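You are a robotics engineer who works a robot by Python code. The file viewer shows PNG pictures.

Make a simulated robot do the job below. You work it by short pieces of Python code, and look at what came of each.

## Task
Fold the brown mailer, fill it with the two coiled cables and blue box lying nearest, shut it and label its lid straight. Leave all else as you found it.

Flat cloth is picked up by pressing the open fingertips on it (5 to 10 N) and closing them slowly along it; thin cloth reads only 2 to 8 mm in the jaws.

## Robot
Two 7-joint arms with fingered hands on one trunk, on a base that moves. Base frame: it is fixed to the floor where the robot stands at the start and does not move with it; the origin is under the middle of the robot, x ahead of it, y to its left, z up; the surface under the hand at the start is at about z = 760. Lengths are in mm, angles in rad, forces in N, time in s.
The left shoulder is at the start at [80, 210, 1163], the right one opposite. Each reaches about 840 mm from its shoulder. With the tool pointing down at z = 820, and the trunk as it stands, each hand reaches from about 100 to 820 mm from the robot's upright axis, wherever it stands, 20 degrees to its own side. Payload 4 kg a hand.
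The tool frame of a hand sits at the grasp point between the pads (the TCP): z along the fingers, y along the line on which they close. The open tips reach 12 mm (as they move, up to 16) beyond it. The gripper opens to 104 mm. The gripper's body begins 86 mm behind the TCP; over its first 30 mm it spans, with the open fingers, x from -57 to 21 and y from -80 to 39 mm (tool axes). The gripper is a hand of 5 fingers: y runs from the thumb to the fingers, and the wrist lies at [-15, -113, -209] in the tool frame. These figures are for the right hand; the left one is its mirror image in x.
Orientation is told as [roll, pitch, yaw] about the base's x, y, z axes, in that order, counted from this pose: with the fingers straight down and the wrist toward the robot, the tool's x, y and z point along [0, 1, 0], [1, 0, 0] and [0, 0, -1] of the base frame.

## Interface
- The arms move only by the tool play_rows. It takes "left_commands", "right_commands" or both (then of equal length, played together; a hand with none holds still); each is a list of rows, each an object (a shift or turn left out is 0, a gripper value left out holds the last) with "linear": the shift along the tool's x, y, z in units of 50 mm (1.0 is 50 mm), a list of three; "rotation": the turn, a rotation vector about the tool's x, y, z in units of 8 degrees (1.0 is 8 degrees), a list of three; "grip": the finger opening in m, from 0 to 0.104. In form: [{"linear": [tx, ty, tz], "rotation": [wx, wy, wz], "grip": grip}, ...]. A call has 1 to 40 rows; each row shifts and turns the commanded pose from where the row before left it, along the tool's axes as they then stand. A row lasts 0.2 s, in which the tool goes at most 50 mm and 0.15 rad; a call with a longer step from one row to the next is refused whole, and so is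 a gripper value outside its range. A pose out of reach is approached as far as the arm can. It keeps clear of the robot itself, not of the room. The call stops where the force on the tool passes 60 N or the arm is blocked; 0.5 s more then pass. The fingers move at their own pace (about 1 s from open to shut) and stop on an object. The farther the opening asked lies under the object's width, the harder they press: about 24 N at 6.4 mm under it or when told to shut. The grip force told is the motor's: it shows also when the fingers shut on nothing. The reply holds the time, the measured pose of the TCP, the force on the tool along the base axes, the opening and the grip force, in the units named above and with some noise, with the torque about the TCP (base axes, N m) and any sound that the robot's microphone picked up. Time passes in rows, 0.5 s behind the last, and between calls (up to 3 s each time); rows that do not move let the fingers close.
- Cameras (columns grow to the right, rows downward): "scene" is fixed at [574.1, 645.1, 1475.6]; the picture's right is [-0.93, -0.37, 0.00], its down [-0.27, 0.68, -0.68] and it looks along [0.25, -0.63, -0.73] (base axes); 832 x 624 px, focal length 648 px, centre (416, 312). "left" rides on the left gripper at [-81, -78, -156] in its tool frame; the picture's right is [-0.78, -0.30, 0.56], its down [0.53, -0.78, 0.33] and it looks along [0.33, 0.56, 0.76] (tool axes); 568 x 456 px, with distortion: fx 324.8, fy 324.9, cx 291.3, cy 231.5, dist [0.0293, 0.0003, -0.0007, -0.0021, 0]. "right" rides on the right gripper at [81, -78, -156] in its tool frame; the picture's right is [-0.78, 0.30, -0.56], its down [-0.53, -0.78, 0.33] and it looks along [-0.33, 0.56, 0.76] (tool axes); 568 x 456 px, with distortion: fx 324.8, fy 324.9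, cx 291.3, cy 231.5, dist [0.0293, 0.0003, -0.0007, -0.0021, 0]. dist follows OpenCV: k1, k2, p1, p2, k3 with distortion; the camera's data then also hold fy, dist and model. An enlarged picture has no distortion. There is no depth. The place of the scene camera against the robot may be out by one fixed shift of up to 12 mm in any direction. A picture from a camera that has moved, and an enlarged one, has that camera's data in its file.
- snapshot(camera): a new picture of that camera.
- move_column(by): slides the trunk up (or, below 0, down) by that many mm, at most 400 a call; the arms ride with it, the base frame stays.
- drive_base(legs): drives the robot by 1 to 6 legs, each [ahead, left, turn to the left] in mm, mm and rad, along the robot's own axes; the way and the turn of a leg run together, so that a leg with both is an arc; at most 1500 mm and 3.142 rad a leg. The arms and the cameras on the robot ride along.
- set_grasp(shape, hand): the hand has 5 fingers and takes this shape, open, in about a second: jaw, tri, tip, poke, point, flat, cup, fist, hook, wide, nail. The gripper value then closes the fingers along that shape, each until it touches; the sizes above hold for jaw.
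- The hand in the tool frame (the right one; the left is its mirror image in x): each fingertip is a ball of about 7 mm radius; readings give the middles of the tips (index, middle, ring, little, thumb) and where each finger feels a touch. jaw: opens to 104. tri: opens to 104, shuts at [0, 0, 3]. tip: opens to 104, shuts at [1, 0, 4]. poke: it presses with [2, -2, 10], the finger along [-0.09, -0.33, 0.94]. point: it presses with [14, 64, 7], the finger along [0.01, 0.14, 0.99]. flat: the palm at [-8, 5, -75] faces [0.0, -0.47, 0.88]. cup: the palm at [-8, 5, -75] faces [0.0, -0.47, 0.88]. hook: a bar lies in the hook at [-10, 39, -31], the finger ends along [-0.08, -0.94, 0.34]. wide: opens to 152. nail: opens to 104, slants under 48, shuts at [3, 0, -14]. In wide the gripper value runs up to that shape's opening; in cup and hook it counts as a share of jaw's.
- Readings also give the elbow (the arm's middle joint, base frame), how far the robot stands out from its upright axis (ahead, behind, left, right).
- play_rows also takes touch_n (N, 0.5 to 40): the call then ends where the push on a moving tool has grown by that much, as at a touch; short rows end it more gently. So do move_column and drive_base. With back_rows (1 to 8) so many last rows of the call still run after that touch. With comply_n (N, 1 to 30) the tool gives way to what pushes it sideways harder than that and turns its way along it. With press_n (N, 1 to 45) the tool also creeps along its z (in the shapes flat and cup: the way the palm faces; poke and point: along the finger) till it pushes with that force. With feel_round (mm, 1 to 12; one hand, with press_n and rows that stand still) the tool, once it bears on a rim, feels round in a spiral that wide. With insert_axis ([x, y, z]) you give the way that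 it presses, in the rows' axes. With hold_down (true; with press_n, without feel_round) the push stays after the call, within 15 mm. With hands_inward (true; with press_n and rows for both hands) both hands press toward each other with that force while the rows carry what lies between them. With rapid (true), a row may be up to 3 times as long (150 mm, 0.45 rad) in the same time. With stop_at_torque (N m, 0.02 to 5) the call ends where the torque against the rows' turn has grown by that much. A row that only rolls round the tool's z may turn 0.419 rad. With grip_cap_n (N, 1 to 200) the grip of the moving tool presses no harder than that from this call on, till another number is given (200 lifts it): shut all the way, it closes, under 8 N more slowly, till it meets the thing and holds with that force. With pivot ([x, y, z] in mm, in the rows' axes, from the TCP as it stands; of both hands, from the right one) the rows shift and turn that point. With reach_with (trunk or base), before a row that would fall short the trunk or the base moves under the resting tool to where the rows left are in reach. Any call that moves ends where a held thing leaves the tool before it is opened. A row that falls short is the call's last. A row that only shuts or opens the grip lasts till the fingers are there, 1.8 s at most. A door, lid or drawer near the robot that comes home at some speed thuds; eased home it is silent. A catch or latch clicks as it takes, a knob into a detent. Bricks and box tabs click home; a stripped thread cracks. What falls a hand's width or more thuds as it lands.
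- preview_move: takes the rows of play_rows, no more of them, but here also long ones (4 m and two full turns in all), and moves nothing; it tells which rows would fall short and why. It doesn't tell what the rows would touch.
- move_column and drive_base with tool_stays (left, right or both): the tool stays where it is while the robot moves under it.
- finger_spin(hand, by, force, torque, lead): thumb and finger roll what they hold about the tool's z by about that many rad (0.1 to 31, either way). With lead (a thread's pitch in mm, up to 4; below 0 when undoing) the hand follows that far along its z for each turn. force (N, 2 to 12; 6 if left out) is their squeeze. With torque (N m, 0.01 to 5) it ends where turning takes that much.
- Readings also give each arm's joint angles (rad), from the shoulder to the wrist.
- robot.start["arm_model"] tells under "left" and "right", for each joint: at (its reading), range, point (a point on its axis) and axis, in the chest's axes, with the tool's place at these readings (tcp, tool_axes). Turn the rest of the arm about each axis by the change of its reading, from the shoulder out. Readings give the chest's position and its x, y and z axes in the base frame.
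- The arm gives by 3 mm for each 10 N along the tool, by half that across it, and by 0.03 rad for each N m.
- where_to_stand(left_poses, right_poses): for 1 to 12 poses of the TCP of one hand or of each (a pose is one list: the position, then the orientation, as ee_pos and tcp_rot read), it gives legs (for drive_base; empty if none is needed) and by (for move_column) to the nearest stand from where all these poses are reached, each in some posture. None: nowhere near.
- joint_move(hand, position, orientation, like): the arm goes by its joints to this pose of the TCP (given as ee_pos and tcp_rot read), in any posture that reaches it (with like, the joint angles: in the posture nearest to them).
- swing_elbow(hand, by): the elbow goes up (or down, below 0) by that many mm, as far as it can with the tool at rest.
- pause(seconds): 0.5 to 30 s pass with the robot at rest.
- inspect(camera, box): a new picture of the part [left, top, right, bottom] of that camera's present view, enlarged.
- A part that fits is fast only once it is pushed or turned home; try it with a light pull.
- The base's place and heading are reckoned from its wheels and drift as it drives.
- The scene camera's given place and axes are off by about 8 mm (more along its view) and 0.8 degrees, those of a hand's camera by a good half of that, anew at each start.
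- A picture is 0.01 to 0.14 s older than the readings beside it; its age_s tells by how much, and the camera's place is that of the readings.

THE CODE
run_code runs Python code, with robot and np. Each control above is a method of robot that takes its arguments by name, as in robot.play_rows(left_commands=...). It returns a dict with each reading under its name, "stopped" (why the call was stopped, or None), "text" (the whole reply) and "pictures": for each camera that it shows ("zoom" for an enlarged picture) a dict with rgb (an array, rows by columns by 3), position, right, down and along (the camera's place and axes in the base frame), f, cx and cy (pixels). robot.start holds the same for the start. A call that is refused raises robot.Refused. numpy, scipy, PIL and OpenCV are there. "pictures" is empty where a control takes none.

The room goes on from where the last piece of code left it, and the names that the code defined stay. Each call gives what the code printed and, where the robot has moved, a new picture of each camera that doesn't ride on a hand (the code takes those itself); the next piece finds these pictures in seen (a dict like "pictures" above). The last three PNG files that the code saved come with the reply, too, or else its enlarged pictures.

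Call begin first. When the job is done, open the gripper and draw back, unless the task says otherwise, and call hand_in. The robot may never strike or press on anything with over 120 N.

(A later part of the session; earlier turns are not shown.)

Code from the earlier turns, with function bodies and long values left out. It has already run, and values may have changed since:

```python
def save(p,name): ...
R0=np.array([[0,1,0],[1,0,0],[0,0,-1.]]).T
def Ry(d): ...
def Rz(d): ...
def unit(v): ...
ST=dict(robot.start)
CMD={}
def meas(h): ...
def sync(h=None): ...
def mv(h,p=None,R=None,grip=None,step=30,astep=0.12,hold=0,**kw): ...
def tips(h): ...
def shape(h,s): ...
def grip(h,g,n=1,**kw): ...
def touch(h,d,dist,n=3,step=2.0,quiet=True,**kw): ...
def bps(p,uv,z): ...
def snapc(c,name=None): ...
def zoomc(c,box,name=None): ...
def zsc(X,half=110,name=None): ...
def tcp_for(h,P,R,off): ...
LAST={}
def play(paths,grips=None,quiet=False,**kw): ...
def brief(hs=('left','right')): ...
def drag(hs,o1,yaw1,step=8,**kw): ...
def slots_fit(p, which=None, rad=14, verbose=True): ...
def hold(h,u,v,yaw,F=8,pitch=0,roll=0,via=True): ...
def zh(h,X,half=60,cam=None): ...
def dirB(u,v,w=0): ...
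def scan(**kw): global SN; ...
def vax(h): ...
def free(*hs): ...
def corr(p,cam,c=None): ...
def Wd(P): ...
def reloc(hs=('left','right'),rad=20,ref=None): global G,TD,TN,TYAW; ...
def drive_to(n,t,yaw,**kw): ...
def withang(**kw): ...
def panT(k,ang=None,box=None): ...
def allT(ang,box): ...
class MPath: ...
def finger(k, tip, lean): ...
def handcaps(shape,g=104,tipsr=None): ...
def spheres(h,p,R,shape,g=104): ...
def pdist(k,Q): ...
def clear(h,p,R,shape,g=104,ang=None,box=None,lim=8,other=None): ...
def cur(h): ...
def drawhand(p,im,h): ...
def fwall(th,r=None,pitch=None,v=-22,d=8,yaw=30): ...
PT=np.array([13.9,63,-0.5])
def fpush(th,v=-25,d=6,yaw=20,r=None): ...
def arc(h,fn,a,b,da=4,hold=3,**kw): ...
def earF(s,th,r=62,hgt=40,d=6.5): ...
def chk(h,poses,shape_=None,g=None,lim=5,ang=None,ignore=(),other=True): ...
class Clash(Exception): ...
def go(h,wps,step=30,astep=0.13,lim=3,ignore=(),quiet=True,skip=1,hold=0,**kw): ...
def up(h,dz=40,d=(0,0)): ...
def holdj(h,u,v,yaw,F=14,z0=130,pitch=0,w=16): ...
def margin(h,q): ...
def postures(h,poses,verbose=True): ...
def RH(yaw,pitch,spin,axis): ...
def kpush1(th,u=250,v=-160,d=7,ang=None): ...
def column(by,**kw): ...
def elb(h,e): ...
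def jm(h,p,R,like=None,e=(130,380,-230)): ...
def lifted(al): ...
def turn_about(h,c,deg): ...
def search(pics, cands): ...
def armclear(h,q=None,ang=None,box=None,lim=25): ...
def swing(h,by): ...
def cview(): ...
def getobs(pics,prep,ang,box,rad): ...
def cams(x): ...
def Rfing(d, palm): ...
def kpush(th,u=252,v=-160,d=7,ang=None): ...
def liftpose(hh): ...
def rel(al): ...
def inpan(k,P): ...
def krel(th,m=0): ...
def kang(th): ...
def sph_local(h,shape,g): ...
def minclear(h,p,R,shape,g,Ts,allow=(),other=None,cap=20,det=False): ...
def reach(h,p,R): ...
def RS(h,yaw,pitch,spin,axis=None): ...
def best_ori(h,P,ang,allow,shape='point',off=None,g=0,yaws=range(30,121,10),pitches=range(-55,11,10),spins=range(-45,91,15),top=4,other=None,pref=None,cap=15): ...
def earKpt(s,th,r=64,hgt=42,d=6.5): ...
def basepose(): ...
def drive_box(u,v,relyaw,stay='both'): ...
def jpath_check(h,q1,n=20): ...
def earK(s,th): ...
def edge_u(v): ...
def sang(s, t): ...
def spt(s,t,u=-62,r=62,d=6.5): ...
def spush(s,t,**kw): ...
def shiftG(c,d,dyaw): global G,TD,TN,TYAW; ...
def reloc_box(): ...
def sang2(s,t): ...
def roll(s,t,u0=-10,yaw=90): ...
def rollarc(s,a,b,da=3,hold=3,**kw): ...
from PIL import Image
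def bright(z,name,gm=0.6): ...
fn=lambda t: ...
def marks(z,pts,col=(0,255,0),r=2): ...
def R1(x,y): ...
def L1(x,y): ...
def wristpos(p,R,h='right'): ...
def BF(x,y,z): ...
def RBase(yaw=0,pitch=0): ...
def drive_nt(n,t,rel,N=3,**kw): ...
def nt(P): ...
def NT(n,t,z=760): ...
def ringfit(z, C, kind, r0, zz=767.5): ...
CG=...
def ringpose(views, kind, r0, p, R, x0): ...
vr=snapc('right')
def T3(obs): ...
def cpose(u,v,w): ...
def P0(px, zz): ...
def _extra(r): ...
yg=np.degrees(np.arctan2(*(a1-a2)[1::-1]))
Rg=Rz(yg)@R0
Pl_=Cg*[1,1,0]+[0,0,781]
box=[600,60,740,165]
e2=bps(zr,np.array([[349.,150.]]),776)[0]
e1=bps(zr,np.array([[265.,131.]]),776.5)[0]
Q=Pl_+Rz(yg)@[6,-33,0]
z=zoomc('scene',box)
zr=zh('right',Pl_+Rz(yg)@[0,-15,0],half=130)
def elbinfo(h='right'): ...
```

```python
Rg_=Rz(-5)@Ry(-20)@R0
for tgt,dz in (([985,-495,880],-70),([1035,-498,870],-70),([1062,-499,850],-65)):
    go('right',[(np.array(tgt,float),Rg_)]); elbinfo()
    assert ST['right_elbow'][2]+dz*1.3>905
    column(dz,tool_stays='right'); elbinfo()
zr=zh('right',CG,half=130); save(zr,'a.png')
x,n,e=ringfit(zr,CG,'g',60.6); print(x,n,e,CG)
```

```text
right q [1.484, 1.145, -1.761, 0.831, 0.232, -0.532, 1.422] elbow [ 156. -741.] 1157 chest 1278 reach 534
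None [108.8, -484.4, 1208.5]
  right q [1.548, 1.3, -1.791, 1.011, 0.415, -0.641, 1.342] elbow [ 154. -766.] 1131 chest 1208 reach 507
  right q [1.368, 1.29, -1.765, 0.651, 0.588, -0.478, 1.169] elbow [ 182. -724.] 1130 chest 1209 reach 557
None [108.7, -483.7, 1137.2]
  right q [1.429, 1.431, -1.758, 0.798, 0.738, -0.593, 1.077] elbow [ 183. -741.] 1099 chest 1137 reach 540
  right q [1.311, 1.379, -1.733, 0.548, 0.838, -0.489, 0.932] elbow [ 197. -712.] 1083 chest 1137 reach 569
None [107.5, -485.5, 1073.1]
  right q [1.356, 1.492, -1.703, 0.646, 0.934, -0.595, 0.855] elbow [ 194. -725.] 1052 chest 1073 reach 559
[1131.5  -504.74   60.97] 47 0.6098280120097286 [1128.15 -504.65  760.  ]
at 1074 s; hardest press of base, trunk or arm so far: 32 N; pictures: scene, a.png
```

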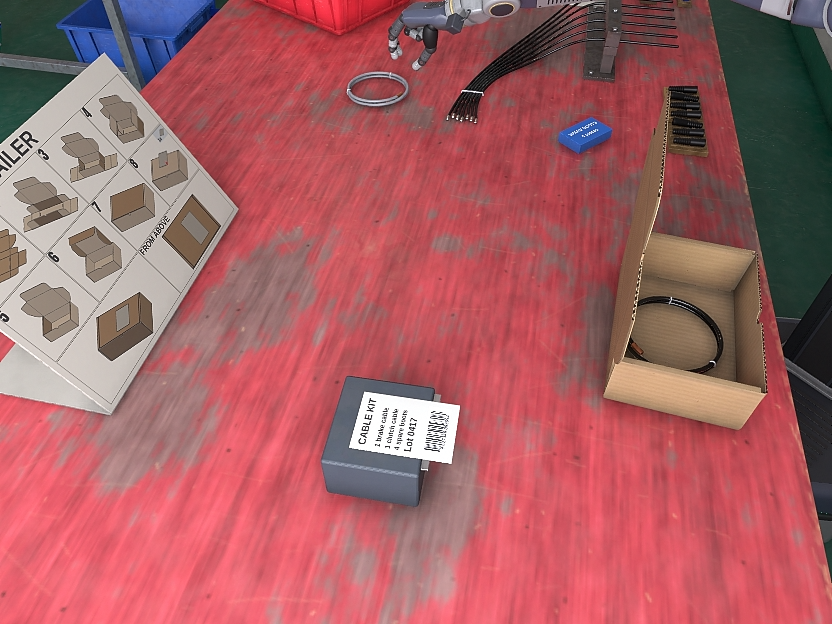

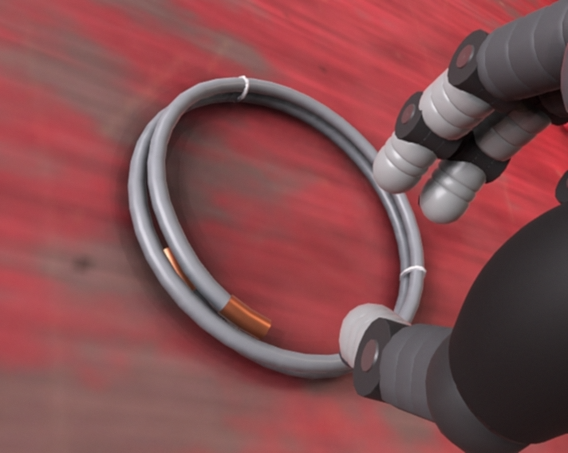

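```python
CG=np.array([1130.5,-504.7,760]); yG=-12; Rg_=Rz(yG)@Ry(-20)@R0; PG=CG-Rz(yG)@[58.5,0,0]+[0,0,18]
grip('right',34,quiet=True)
print(reach('right',PG,Rg_))
go('right',[(PG+[0,0,40],Rg_),(PG+[0,0,9],Rg_)],step=12,hold=2); elbinfo()
touch('right',[0,0,-1],14,n=2,step=1.2)
print(tips('right')[[0,1,4]]); print(LAST['right_touch'])
save(zh('right',CG,half=150),'a.png'); save(zsc(PG,half=45),'b.png')
```

```text
586.1451593232874
  right q [1.183, 1.374, -1.716, 0.393, 0.794, -0.56, 1.035] elbow [ 214. -677.] 1019 chest 1073 reach 584
  STOP: stopped in row 8 (right hand): the force on the tool changed by as much as was asked; the 
[[1098.82 -489.64  784.21]
 [1095.66 -506.04  783.9 ]
 [1051.87 -487.51  768.35]]
[None, None, None, None, [3.2, -28.3, 11.9]]
at 1079 s; hardest press of base, trunk or arm so far: 32 N; pictures: scene, a.png, b.png
```

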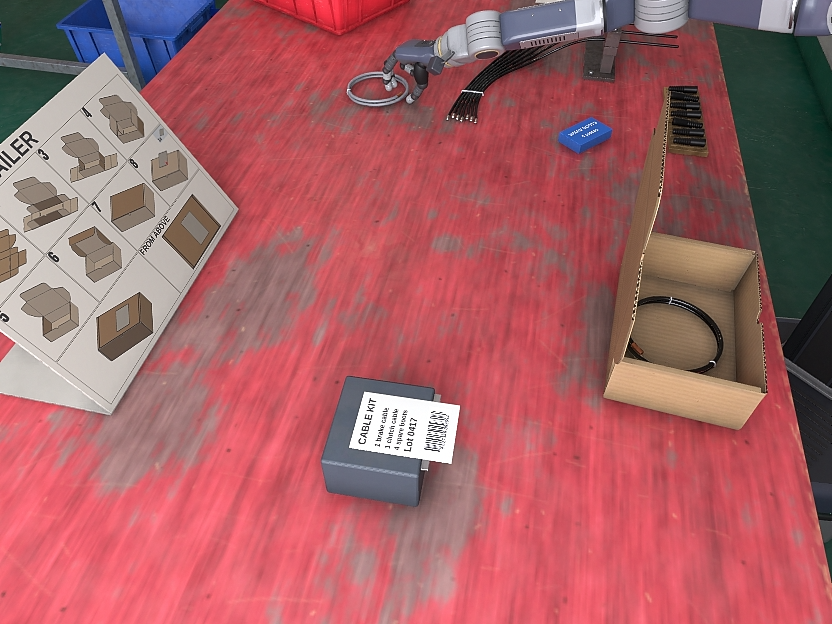

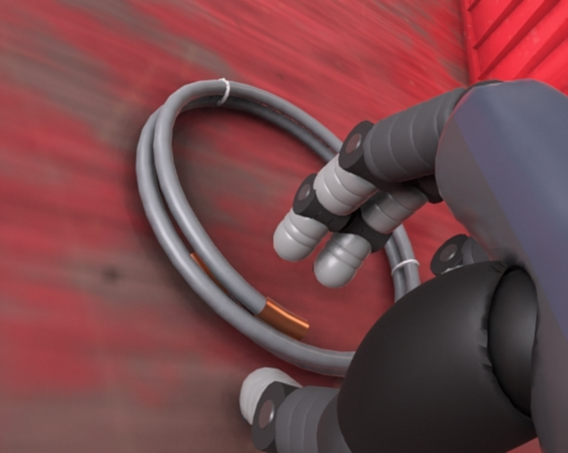

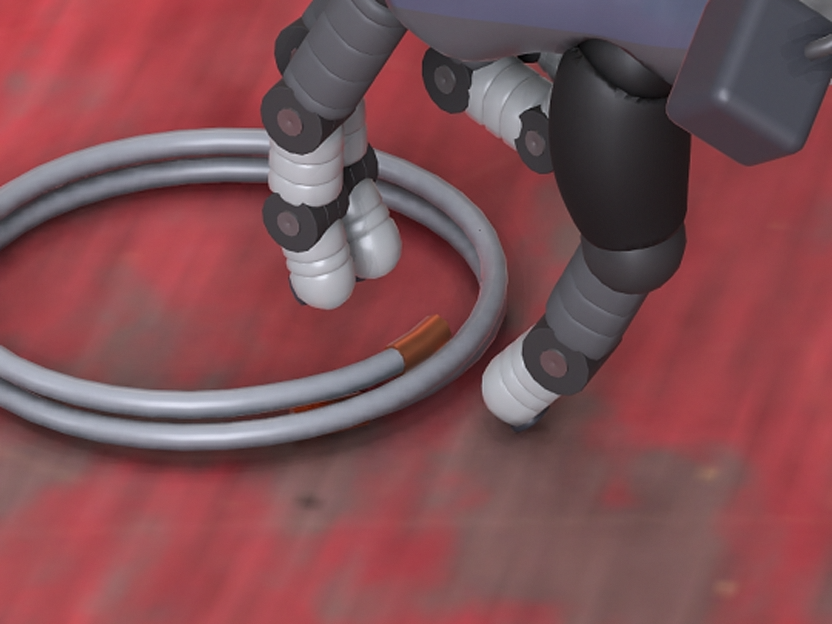

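```python
p,R=CMD['right']
play({'right':[(p+[0,0,-1.5],R)]*3},{'right':[26]},quiet=True)
play({'right':[(p+[0,0,-3.2],R)]*3},{'right':[17]})
play({'right':[(p+[0,0,-4],R)]*5},{'right':[0]},grip_cap_n=24)
print(tips('right')[[0,1,4]]); print(LAST['right_touch'])
save(zsc(PG,half=45),'a.png')
sync('right'); mv('right',CMD['right'][0]+[-10,0,40],step=5,hold=3); elbinfo()
save(zsc(PG+[40,0,20],half=60),'b.png')
```

```text
R box [ 569.  -502.4   17.1] Fbox [0.  0.1 0.3] g 16.4 0.1 err [0.2 0.1 0.6] touch t elb z 1010.4
R box [ 568.8 -502.9   17.1] Fbox [0.2 0.1 1.7] g 3.3 24.4 err [ 0.1 -0.4  1.4] touch imt elb z 1010.4
[[1084.81 -485.08  776.5 ]
 [1081.51 -502.17  777.38]
 [1066.75 -490.15  773.01]]
[[10.2, 4.5, 4.1], [-7.3, 4.8, 5.3], None, None, [0.7, -3.2, 4.3]]
  STOP: stopped in row 5 (right hand): the held thing left the tool; the commanded pose is now the measured one
R box [ 564.5 -501.3   31.9] Fbox [-0.3  0.  -0.1] g 0.1 18.9 err [0. 0. 0.] touch - elb z 1019.3
  right q [1.21, 1.384, -1.705, 0.45, 0.764, -0.59, 1.059] elbow [ 212. -684.] 1019 chest 1073 reach 579
at 1085 s; hardest press of base, trunk or arm so far: 32 N; pictures: scene, a.png, b.png
```

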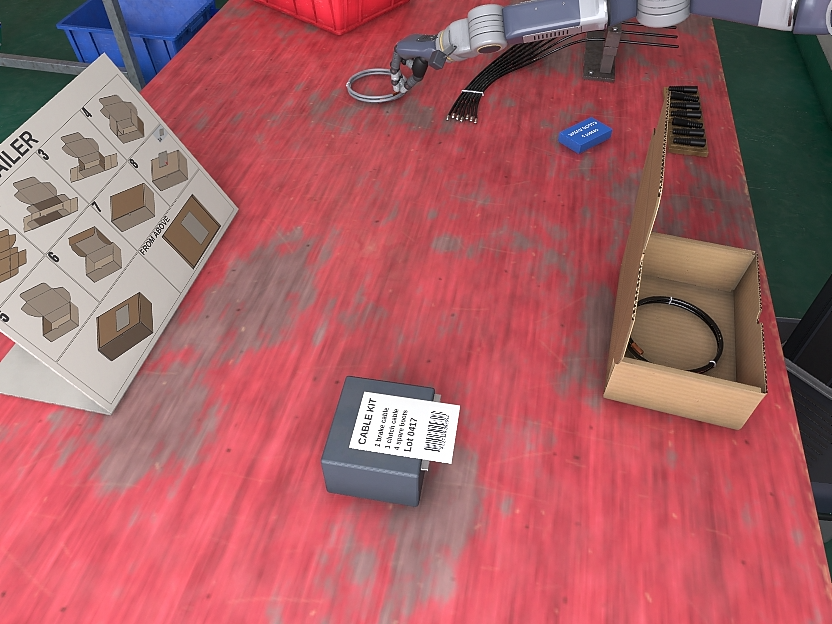

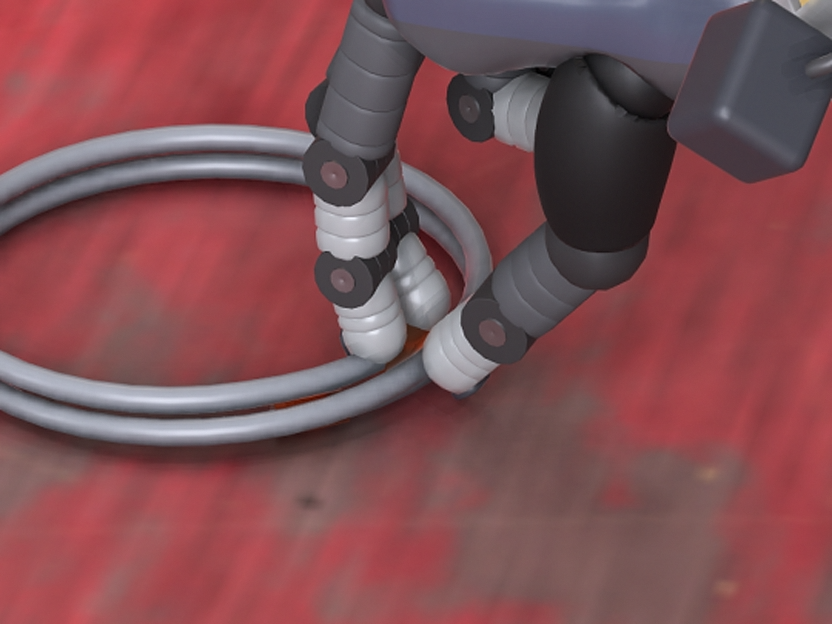

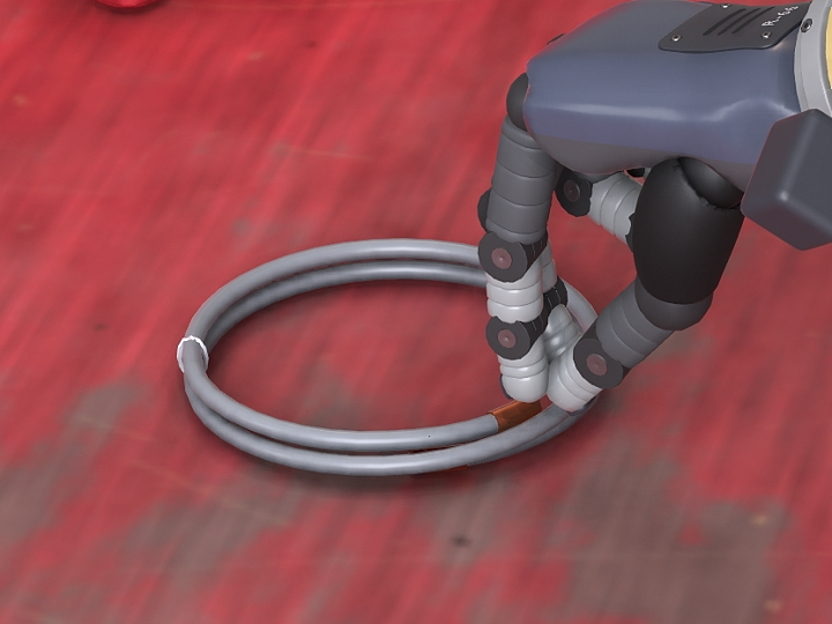

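```python
mv('right',CMD['right'][0]+[-20,0,60],step=10,grip=30,quiet=True)
z=zoomc('scene',[330,55,500,195]); x,n,e=ringfit(z,CG,'g',60.6); print(x,n,e); CG=np.array([x[0],x[1],760])
shape('right','point')
tgt=np.array([1000,-320,760.]); d=unit(tgt-CG)
Rd=Rz(0)@Ry(-6)@R0
A=CG+d*35+[0,0,9.5]; Bp=tgt+d*50+[0,0,9.5]
print(reach('right',tcp_for('right',A,Rd,PT),Rd))
go('right',[(tcp_for('right',A+[0,0,60],Rd,PT),Rd),(tcp_for('right',A+[0,0,6],Rd,PT),Rd)],step=15,hold=2); elbinfo()
print(tips('right').round(1))
mv('right',tcp_for('right',A,Rd,PT),Rd,step=3,hold=2); print(tips('right')[0])
save(zsc(CG,half=60),'a.png')
```

```text
[1134.18 -516.93   60.95] 34 0.2975369290903451
599.2854430881503
  right q [1.133, 1.382, -1.419, 0.133, 1.314, -0.654, 0.115] elbow [ 217. -662.] 1014 chest 1073 reach 599
[[1115.9 -487.7  776.5]
 [1040.7 -511.1  825.7]
 [1036.1 -526.4  830.2]
 [1036.  -538.6  835.4]
 [1081.6 -483.8  799.9]]
R box [ 547.6 -509.9    3.6] Fbox [ 0.3  0.2 -0.2] g 0.0 0.1 err [1.2 0.1 1.2] touch - elb z 1011.2
[1115.7  -487.85  770.26]
at 1091 s; hardest press of base, trunk or arm so far: 32 N; pictures: scene, a.png
```

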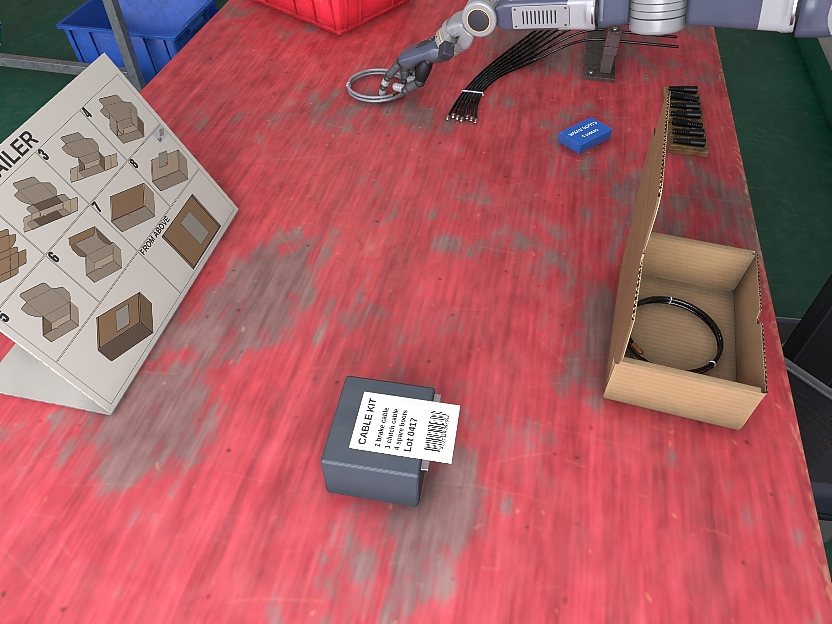

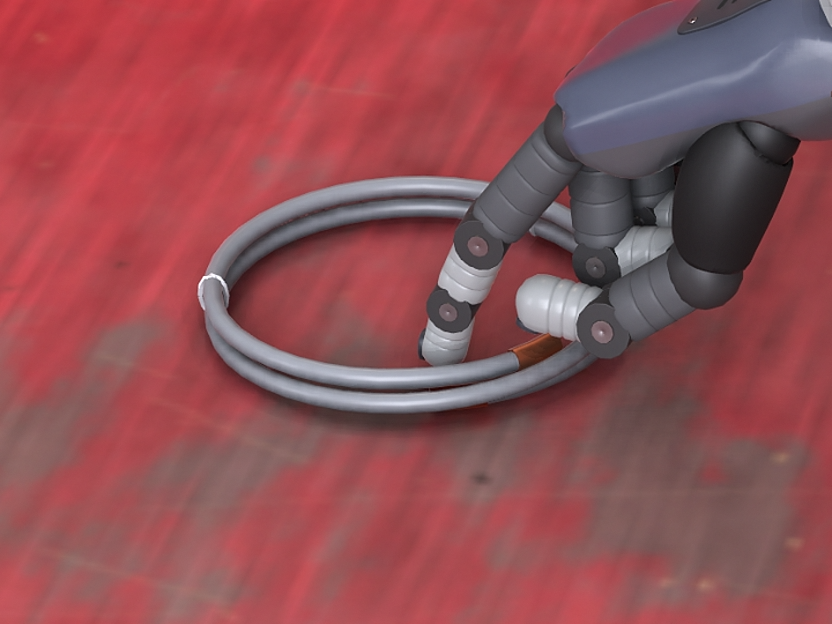

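```python
for f in (0.3,0.65,1.0):
    mv('right',tcp_for('right',A+(Bp-A)*f-[0,0,0.5],Rd,PT),Rd,step=8,hold=1); elbinfo()
    assert ST['right_elbow'][2]>900
mv('right',CMD['right'][0]-d*10,step=5,quiet=True)
mv('right',CMD['right'][0]+[0,0,80],step=10,quiet=True); elbinfo()
z=zsc(tgt,half=75); x,n,e=ringfit(z,tgt,'g',60.6); print(x,n,e); save(z,'a.png')
```

```text
R box [ 509.1 -442.1    1.7] Fbox [-0.1 -0.3  0.3] g 0.0 0.1 err [-1.1  0.9 -0.2] touch - elb z 1015.1
  right q [1.267, 1.379, -1.639, 0.625, 1.054, -0.726, 0.682] elbow [ 201. -698.] 1015 chest 1074 reach 560
R box [ 467.8 -364.8    2.8] Fbox [-0.2  0.2  0. ] g 0.0 0.1 err [-0.1  0.3  0.9] touch - elb z 1027.2
  right q [1.246, 1.414, -1.731, 0.892, 0.894, -0.855, 1.045] elbow [ 208. -696.] 1027 chest 1069 reach 526
R box [ 427.1 -288.1    1.7] Fbox [ 0.5 -0.1  0.3] g 0.0 0.1 err [ 1.7 -0.7 -0.2] touch - elb z 1025.0
  right q [1.141, 1.408, -1.737, 1.019, 0.782, -1.0, 1.269] elbow [ 222. -667.] 1025 chest 1072 reach 507
  right q [1.185, 1.564, -1.669, 1.086, 0.925, -1.105, 1.168] elbow [ 217. -680.] 1068 chest 1067 reach 496
[ 998.83 -321.44   60.91] 59 0.3808029100575112
at 1102 s; hardest press of base, trunk or arm so far: 32 N; pictures: scene, a.png
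```

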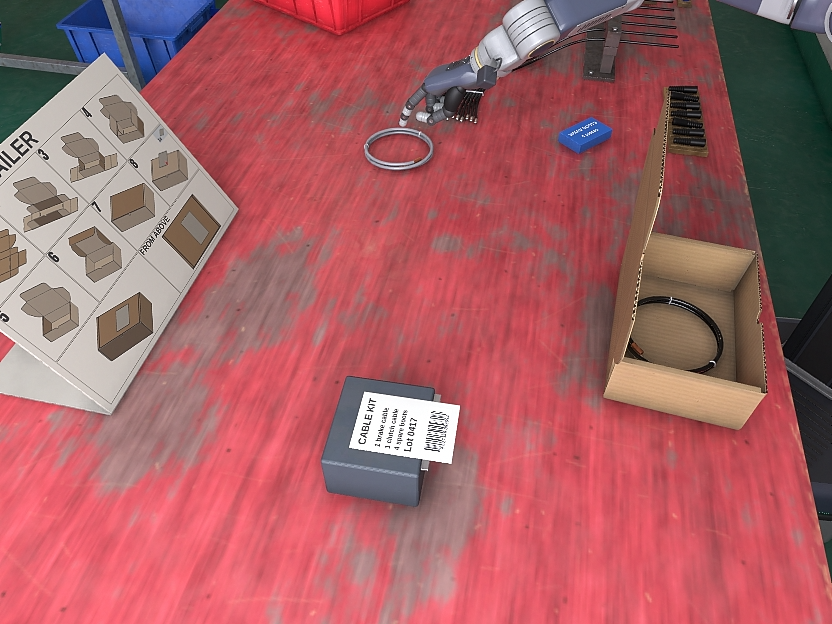

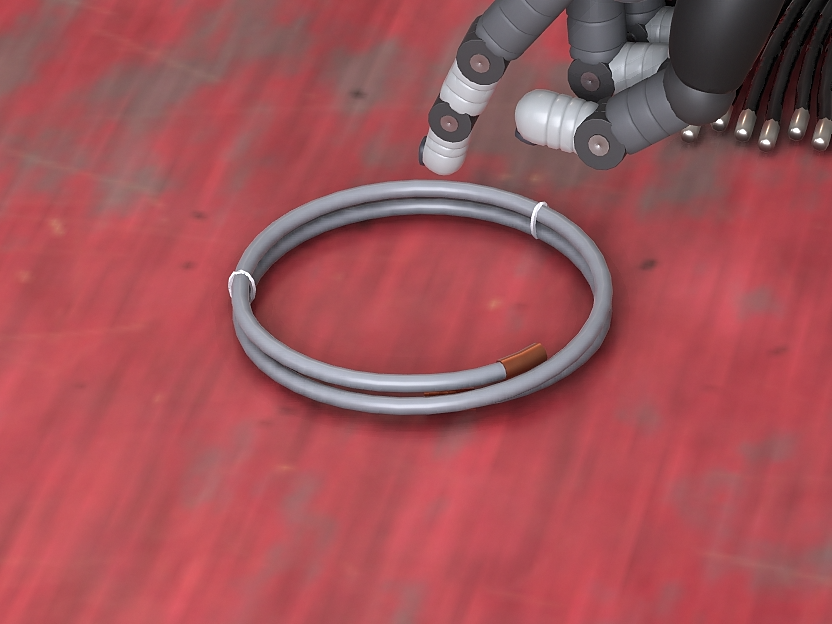

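```python
CG=np.array([1000.5,-321.7,760]); rG=61
column(70,tool_stays='right')
shape('right','tri'); grip('right',36,quiet=True)
yG=28; Rg_=Rz(yG)@R0; PG=CG-Rz(yG)@[rG,0,0]+[0,0,11]
go('right',[(PG+[0,0,70],Rg_),(PG+[0,0,10],Rg_)],step=15,hold=2); elbinfo()
touch('right',[0,0,-1],16,n=2,step=1.2)
print(tips('right')[[0,1,4],2])
mv('right',CMD['right'][0]+[0,0,0.7],quiet=True)
grip('right',0,n=4,grip_cap_n=24)
print(tips('right')[[0,1,4]],LAST['right_touch'])
sync('right')
mv('right',CMD['right'][0]+[0,0,45],step=5,hold=3)
z=zsc(PG+[50,25,30],half=75); save(z,'a.png')
save(snapc('right'),'b.png')
```

```text
None [108.6, -483.2, 1138.6]
  right q [1.237, 1.299, -1.609, 0.691, 1.381, -0.691, 0.077] elbow [ 199. -688.] 1060 chest 1139 reach 554
  STOP: stopped in row 13 (right hand): the force on the tool changed by as much as was asked; the
[768.9  768.15 769.52]
R box [ 456.9 -347.6   12.3] Fbox [0.  0.1 0.4] g 1.8 24.7 err [ 0.1  0.  -0.6] touch imt elb z 1048.8
[[ 946.83 -340.62  768.13]
 [ 956.39 -358.42  769.27]
 [ 936.34 -356.59  769.28]] [[8.3, 0.9, 4.5], [-14.1, 0.3, 4.3], None, None, [-0.5, -7.9, 2.6]]
R box [ 456.  -347.3   58.3] Fbox [-0.2 -0.3 -0.6] g 1.6 23.7 err [-1.   0.2  1. ] touch imt elb z 1074.4
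at 1117 s; hardest press of base, trunk or arm so far: 32 N; pictures: scene, a.png, b.png
```

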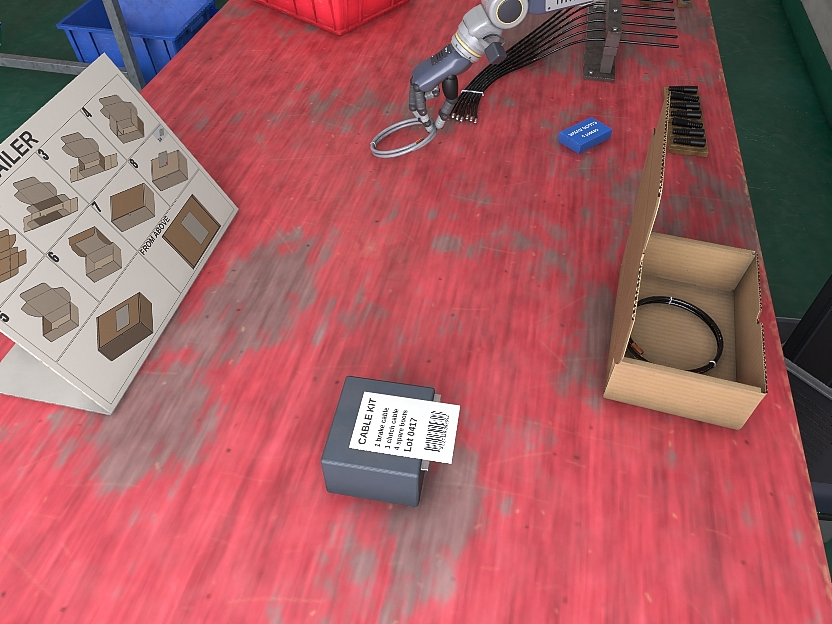

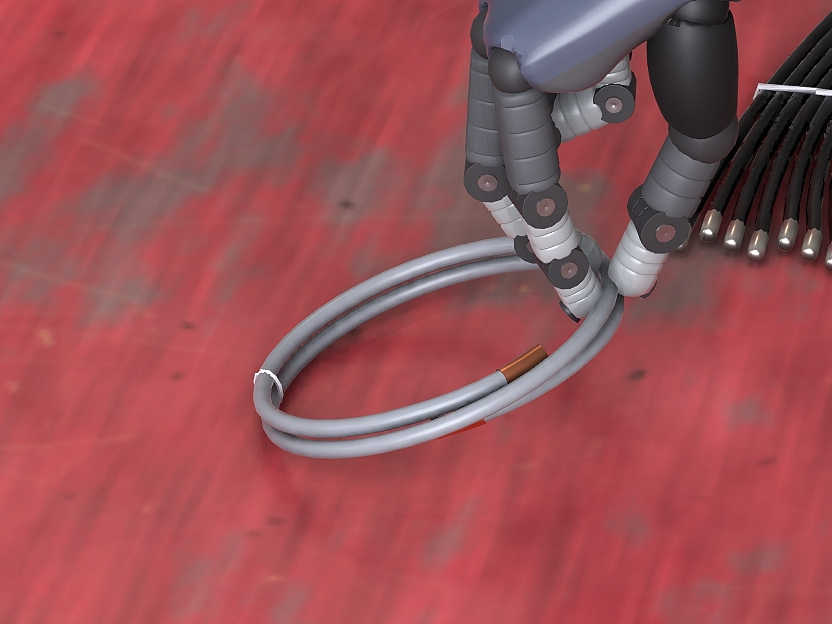

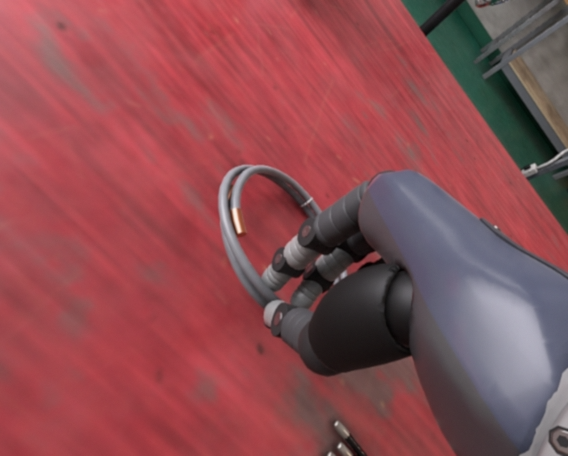

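```python
v0=snapc('right')
mv('right',CMD['right'][0]+[0,0,20],step=4,hold=6)
z=zsc(PG+[50,25,30],half=75); save(z,'a.png')
vr=snapc('right'); Image.fromarray(np.hstack([v0['rgb'],vr['rgb']])).save('b.png'); print(LAST['right_touch'])
```

```text
STOP: stopped in row 11 (right hand): the held thing left the tool; the commanded pose is now the measured one
R box [ 455.5 -347.8   79.2] Fbox [ 0.  -0.1  0.1] g 0.0 24.6 err [0. 0. 0.] touch - elb z 1088.3
Traceback (most recent call last):
  File "code167", line 4, in <module>
    vr=snapc('right'); Image.fromarray(np.hstack([v0['rgb'],vr['rgb']])).save('b.png'); print(LAST['right_touch'])
                                                                                              ~~~~^^^^^^^^^^^^^^^
KeyError: 'right_touch'
at 1120 s; hardest press of base, trunk or arm so far: 32 N; pictures: scene, a.png, b.png
```

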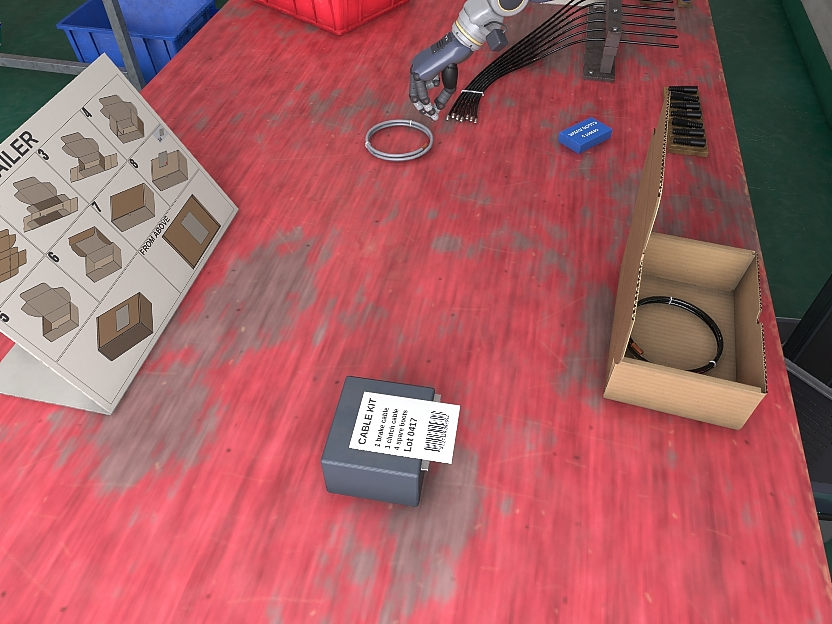

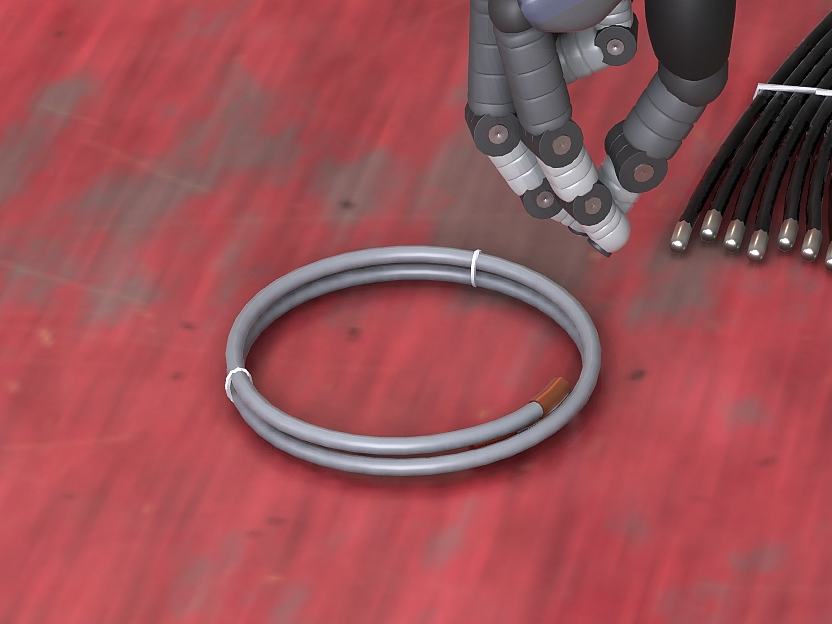

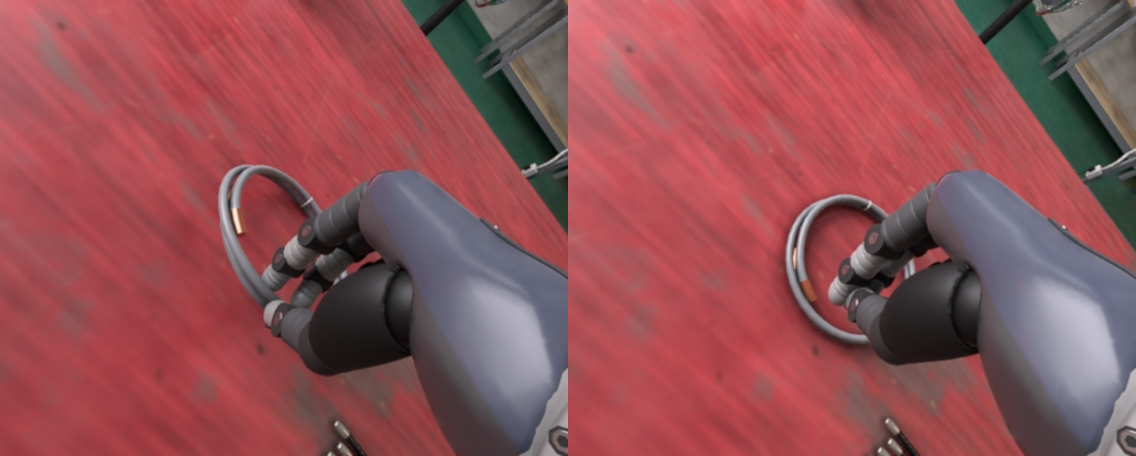

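```python
z=zsc(CG,half=75); x,n,e=ringfit(z,np.array([1005,-348,760.]),'g',60.6); print(x,n,e); CG=np.array([x[0]+1.5,x[1],760])
tgt=np.array([860,-335,760.]); d=unit(tgt-CG)
Rd=Rz(10)@R0
grip('right',6,quiet=True)
A=CG+d*28+[0,0,13]; Bp=tgt+d*42+[0,0,13]
print(reach('right',A,Rd))
go('right',[(A+[0,0,50],Rd),(A,Rd)],step=10,hold=2); elbinfo(); print(tips('right')[[0,1,4]])
mv('right',Bp,Rd,step=8,hold=2); elbinfo()
mv('right',CMD['right'][0]-d*12,step=6,quiet=True)
mv('right',CMD['right'][0]+[0,0,75],step=10,quiet=True); elbinfo()
shape('right','wide'); grip('right',152,n=3,grip_cap_n=200); print(np.array(ST['right_fingertips']))
z=zsc(tgt,half=75); x,n,e=ringfit(z,tgt,'g',60.6); print(x,n,e); save(z,'a.png')
```

```text
[1010.21 -348.27   60.64] 60 0.5143709171333128
584.0919017650866
Traceback (most recent call last):
  File "code168", line 7, in <module>
    go('right',[(A+[0,0,50],Rd),(A,Rd)],step=10,hold=2); elbinfo(); print(tips('right')[[0,1,4]])
    ~~^^^^^^^^^^^^^^^^^^^^^^^^^^^^^^^^^^^^^^^^^^^^^^^^^
  File "code43", line 12, in go
    if w: raise Clash(f'{h} of {len(Pc)}: {w}')
          ^^^^^^^^^^^^^^^^^^^^^^^^^^^^^^^^^^^^^
Clash: right of 9: {'mD-table': (2, 7), 'iD-table': (2, 7), 'tD-table': (2, 7)}
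at 1121 s; hardest press of base, trunk or arm so far: 32 N; pictures: scene, 1305_zoom.png
```

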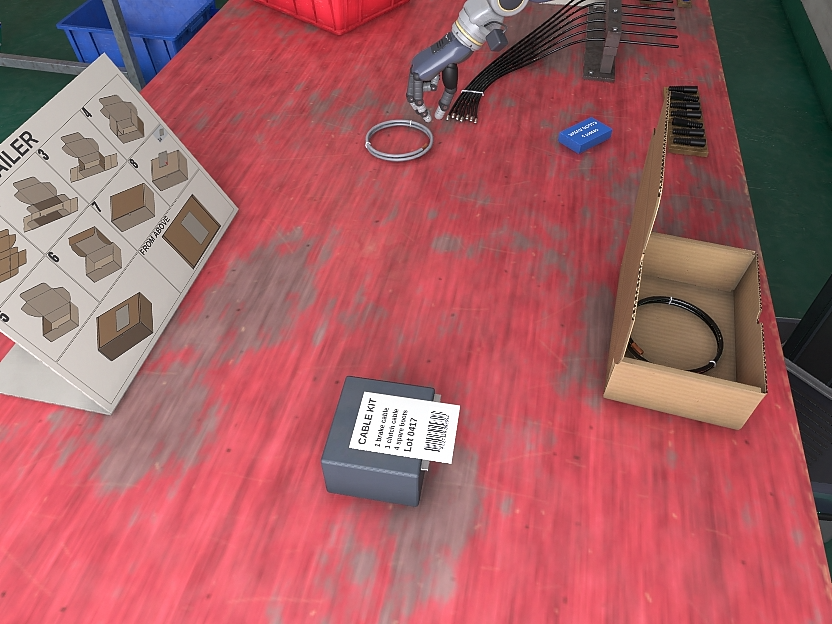

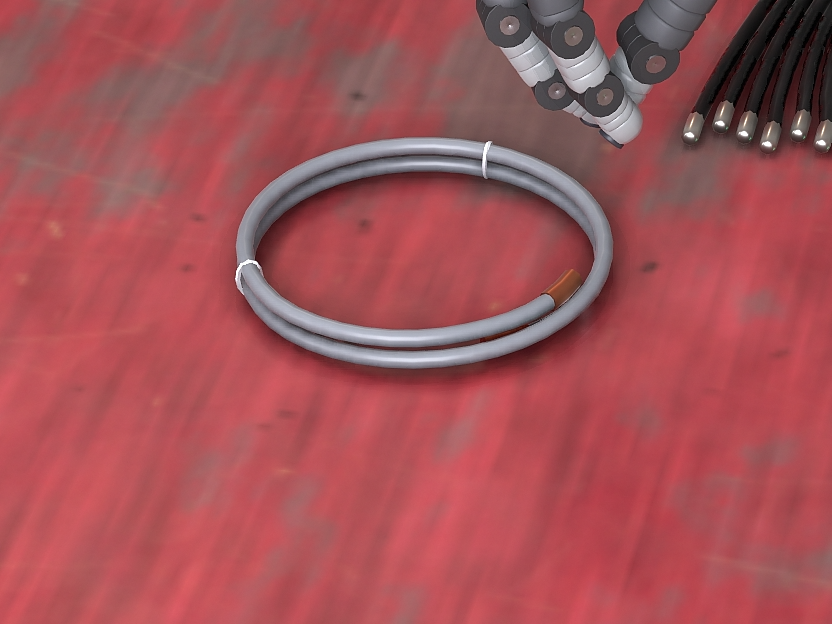

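```python
go('right',[(A+[0,0,50],Rd),(A,Rd)],step=10,hold=2,ignore=('D-table',)); elbinfo(); print(tips('right')[[0,1,4]])
mv('right',Bp,Rd,step=8,hold=2); elbinfo()
mv('right',CMD['right'][0]-d*12,step=6,quiet=True)
mv('right',CMD['right'][0]+[0,0,75],step=10,quiet=True); elbinfo()
shape('right','wide'); grip('right',152,n=3,grip_cap_n=200); print(np.array(ST['right_fingertips']))
z=zsc(tgt,half=75); x,n,e=ringfit(z,tgt,'g',60.6); print(x,n,e); save(z,'a.png')
```

```text
right q [1.011, 1.302, -1.597, 0.365, 1.257, -0.696, 0.393] elbow [ 224. -627.] 1061 chest 1137 reach 586
[[ 993.38 -335.25  767.66]
 [ 997.05 -352.47  766.82]
 [ 973.36 -347.74  768.11]]
R box [ 332.2 -316.9   12. ] Fbox [ 0.8 -0.   1.6] g 6.9 0.1 err [ 1.2 -0.1 -1. ] touch t elb z 1078.1
  right q [1.396, 1.346, -1.873, 1.379, 0.749, -0.929, 1.251] elbow [ 185. -733.] 1078 chest 1137 reach 440
  right q [1.421, 1.492, -1.78, 1.431, 0.916, -1.007, 1.155] elbow [ 184. -740.] 1121 chest 1139 reach 428
R box [ 344.8 -322.2   85.8] Fbox [ 0.1 -0.1  0.2] g 151.2 0.1 err [ 2.4 -3.1 -2.2] touch - elb z 1121.4
[[  7.3  83.6 -14.5]
 [-11.1  83.3 -13. ]
 [-27.7  83.  -17.1]
 [-45.9  77.6 -37.7]
 [  0.9 -83.2 -15.4]]
[ 854.55 -338.98   60.92] 60 0.43311565209981495
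at 1134 s; hardest press of base, trunk or arm so far: 32 N; pictures: scene, a.png
```

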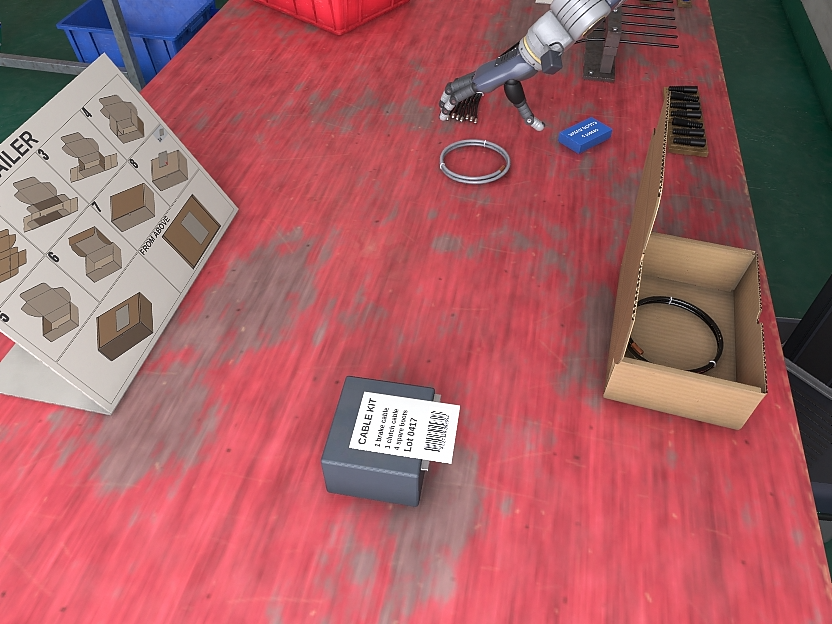

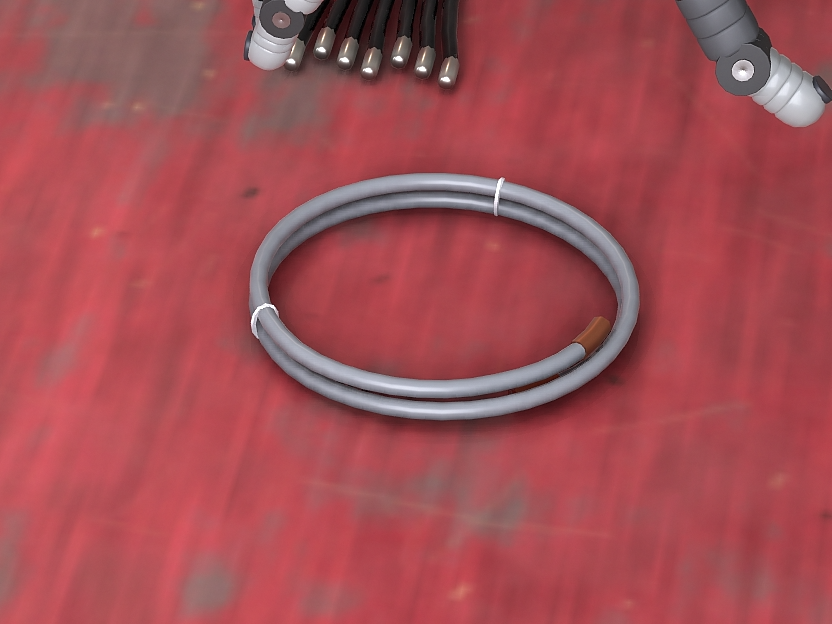

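```python
CG=np.array([856,-339.3,760])
for a in [(262,320),(499,195),(603,318),(585,345)]:
    q=bps(z,np.array([a],float),770)[0]-CG; print(round(np.degrees(np.arctan2(q[1],q[0]))%360),round(np.hypot(*q[:2])))
shape('right','tri'); grip('right',72,quiet=True,n=2)
yG=40; Rg_=Rz(yG)@R0
go('right',[(CG+[0,0,70],Rg_),(CG+[0,0,22],Rg_)],step=12,hold=3); elbinfo()
touch('right',[0,0,-1],16,n=2,step=1.2)
print(tips('right')[[0,1,4]])
mv('right',CMD['right'][0]+[0,0,1.0],quiet=True)
for g in (84,90,96):
    grip('right',g,n=3); print(np.array(ST['right_fingertips'])[[0,1,4]].round(1).tolist(),LAST.get('right_touch'))
    if ST['right_grip_width']<g-4: break
save(zsc(CG,half=60),'a.png')
```

```text
41 63
269 58
184 56
167 56
  right q [1.456, 1.361, -1.81, 1.152, 1.361, -0.627, 0.175] elbow [ 175. -745.] 1080 chest 1136 reach 484
  STOP: stopped in row 10 (right hand): the force on the tool changed by as much as was asked; the
[[ 885.81 -304.31  767.23]
 [ 896.8  -317.67  767.61]
 [ 825.49 -368.16  767.78]]
R box [ 371.  -329.5   14.8] Fbox [0.1 0.2 0.5] g 83.7 0.1 err [ 0.3 -0.6  2.9] touch mt elb z 1073.8
[[8.9, 48.6, 3.3], [-8.6, 47.1, 4.0], [-0.4, -47.0, 3.5]] [None, [-11.1, 57.1, 1.3], None, None, [2.9, -55.8, 2.5]]
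R box [ 370.9 -329.3   16.1] Fbox [0.2 0.2 2.5] g 88.6 0.1 err [ 0.2 -0.4  4.2] touch imt elb z 1072.9
[[8.1, 50.0, 4.7], [-9.0, 48.0, 3.4], [-0.9, -48.4, 3.6]] [[9.5, 56.6, 2.6], [-9.5, 57.3, 1.5], None, None, [2.3, -55.9, 2.9]]
R box [ 371.2 -329.7   15.2] Fbox [-0.7 -0.4  3.9] g 95.2 0.0 err [ 0.5 -0.8  3.3] touch imt elb z 1072.9
[[7.8, 55.3, 4.9], [-7.6, 52.9, 4.1], [1.4, -44.0, 4.9]] [[6.4, 61.3, 6.2], [-10.6, 61.5, 3.2], None, None, [5.0, -51.5, 4.7]]
at 1146 s; hardest press of base, trunk or arm so far: 32 N; pictures: scene, a.png
```

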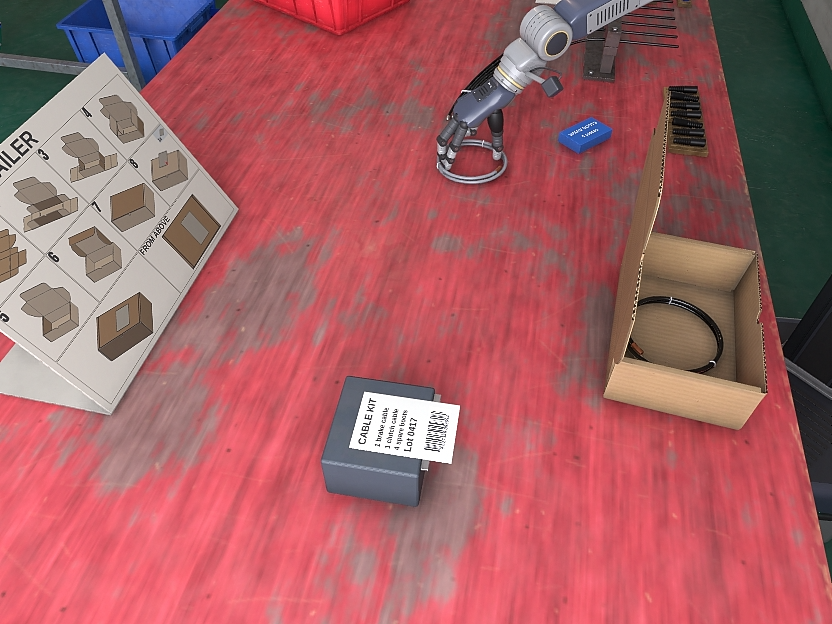

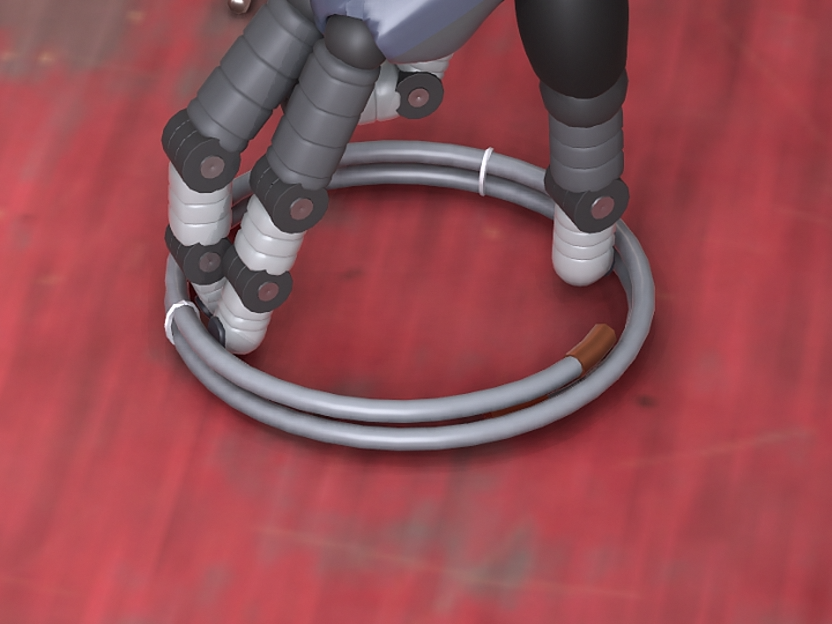

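```python
mv('right',CMD['right'][0]+[0,0,24],step=3,hold=8)
print(np.array(ST['right_fingertips'])[[0,1,4]].round(1).tolist(),LAST.get('right_touch'))
save(zsc(CG,half=60),'a.png')
```

```text
R box [ 369.4 -329.6   36.4] Fbox [ 0.1 -0.  -0.4] g 94.3 0.0 err [-1.3 -0.8  0.5] touch imt elb z 1084.5
[[9.4, 55.0, 3.2], [-9.1, 53.7, 3.9], [-1.6, -44.1, 4.7]] [[9.1, 62.1, 2.5], [-12.1, 61.1, 3.6], None, None, [1.8, -51.6, 3.0]]
at 1150 s; hardest press of base, trunk or arm so far: 32 N; pictures: scene, a.png
```

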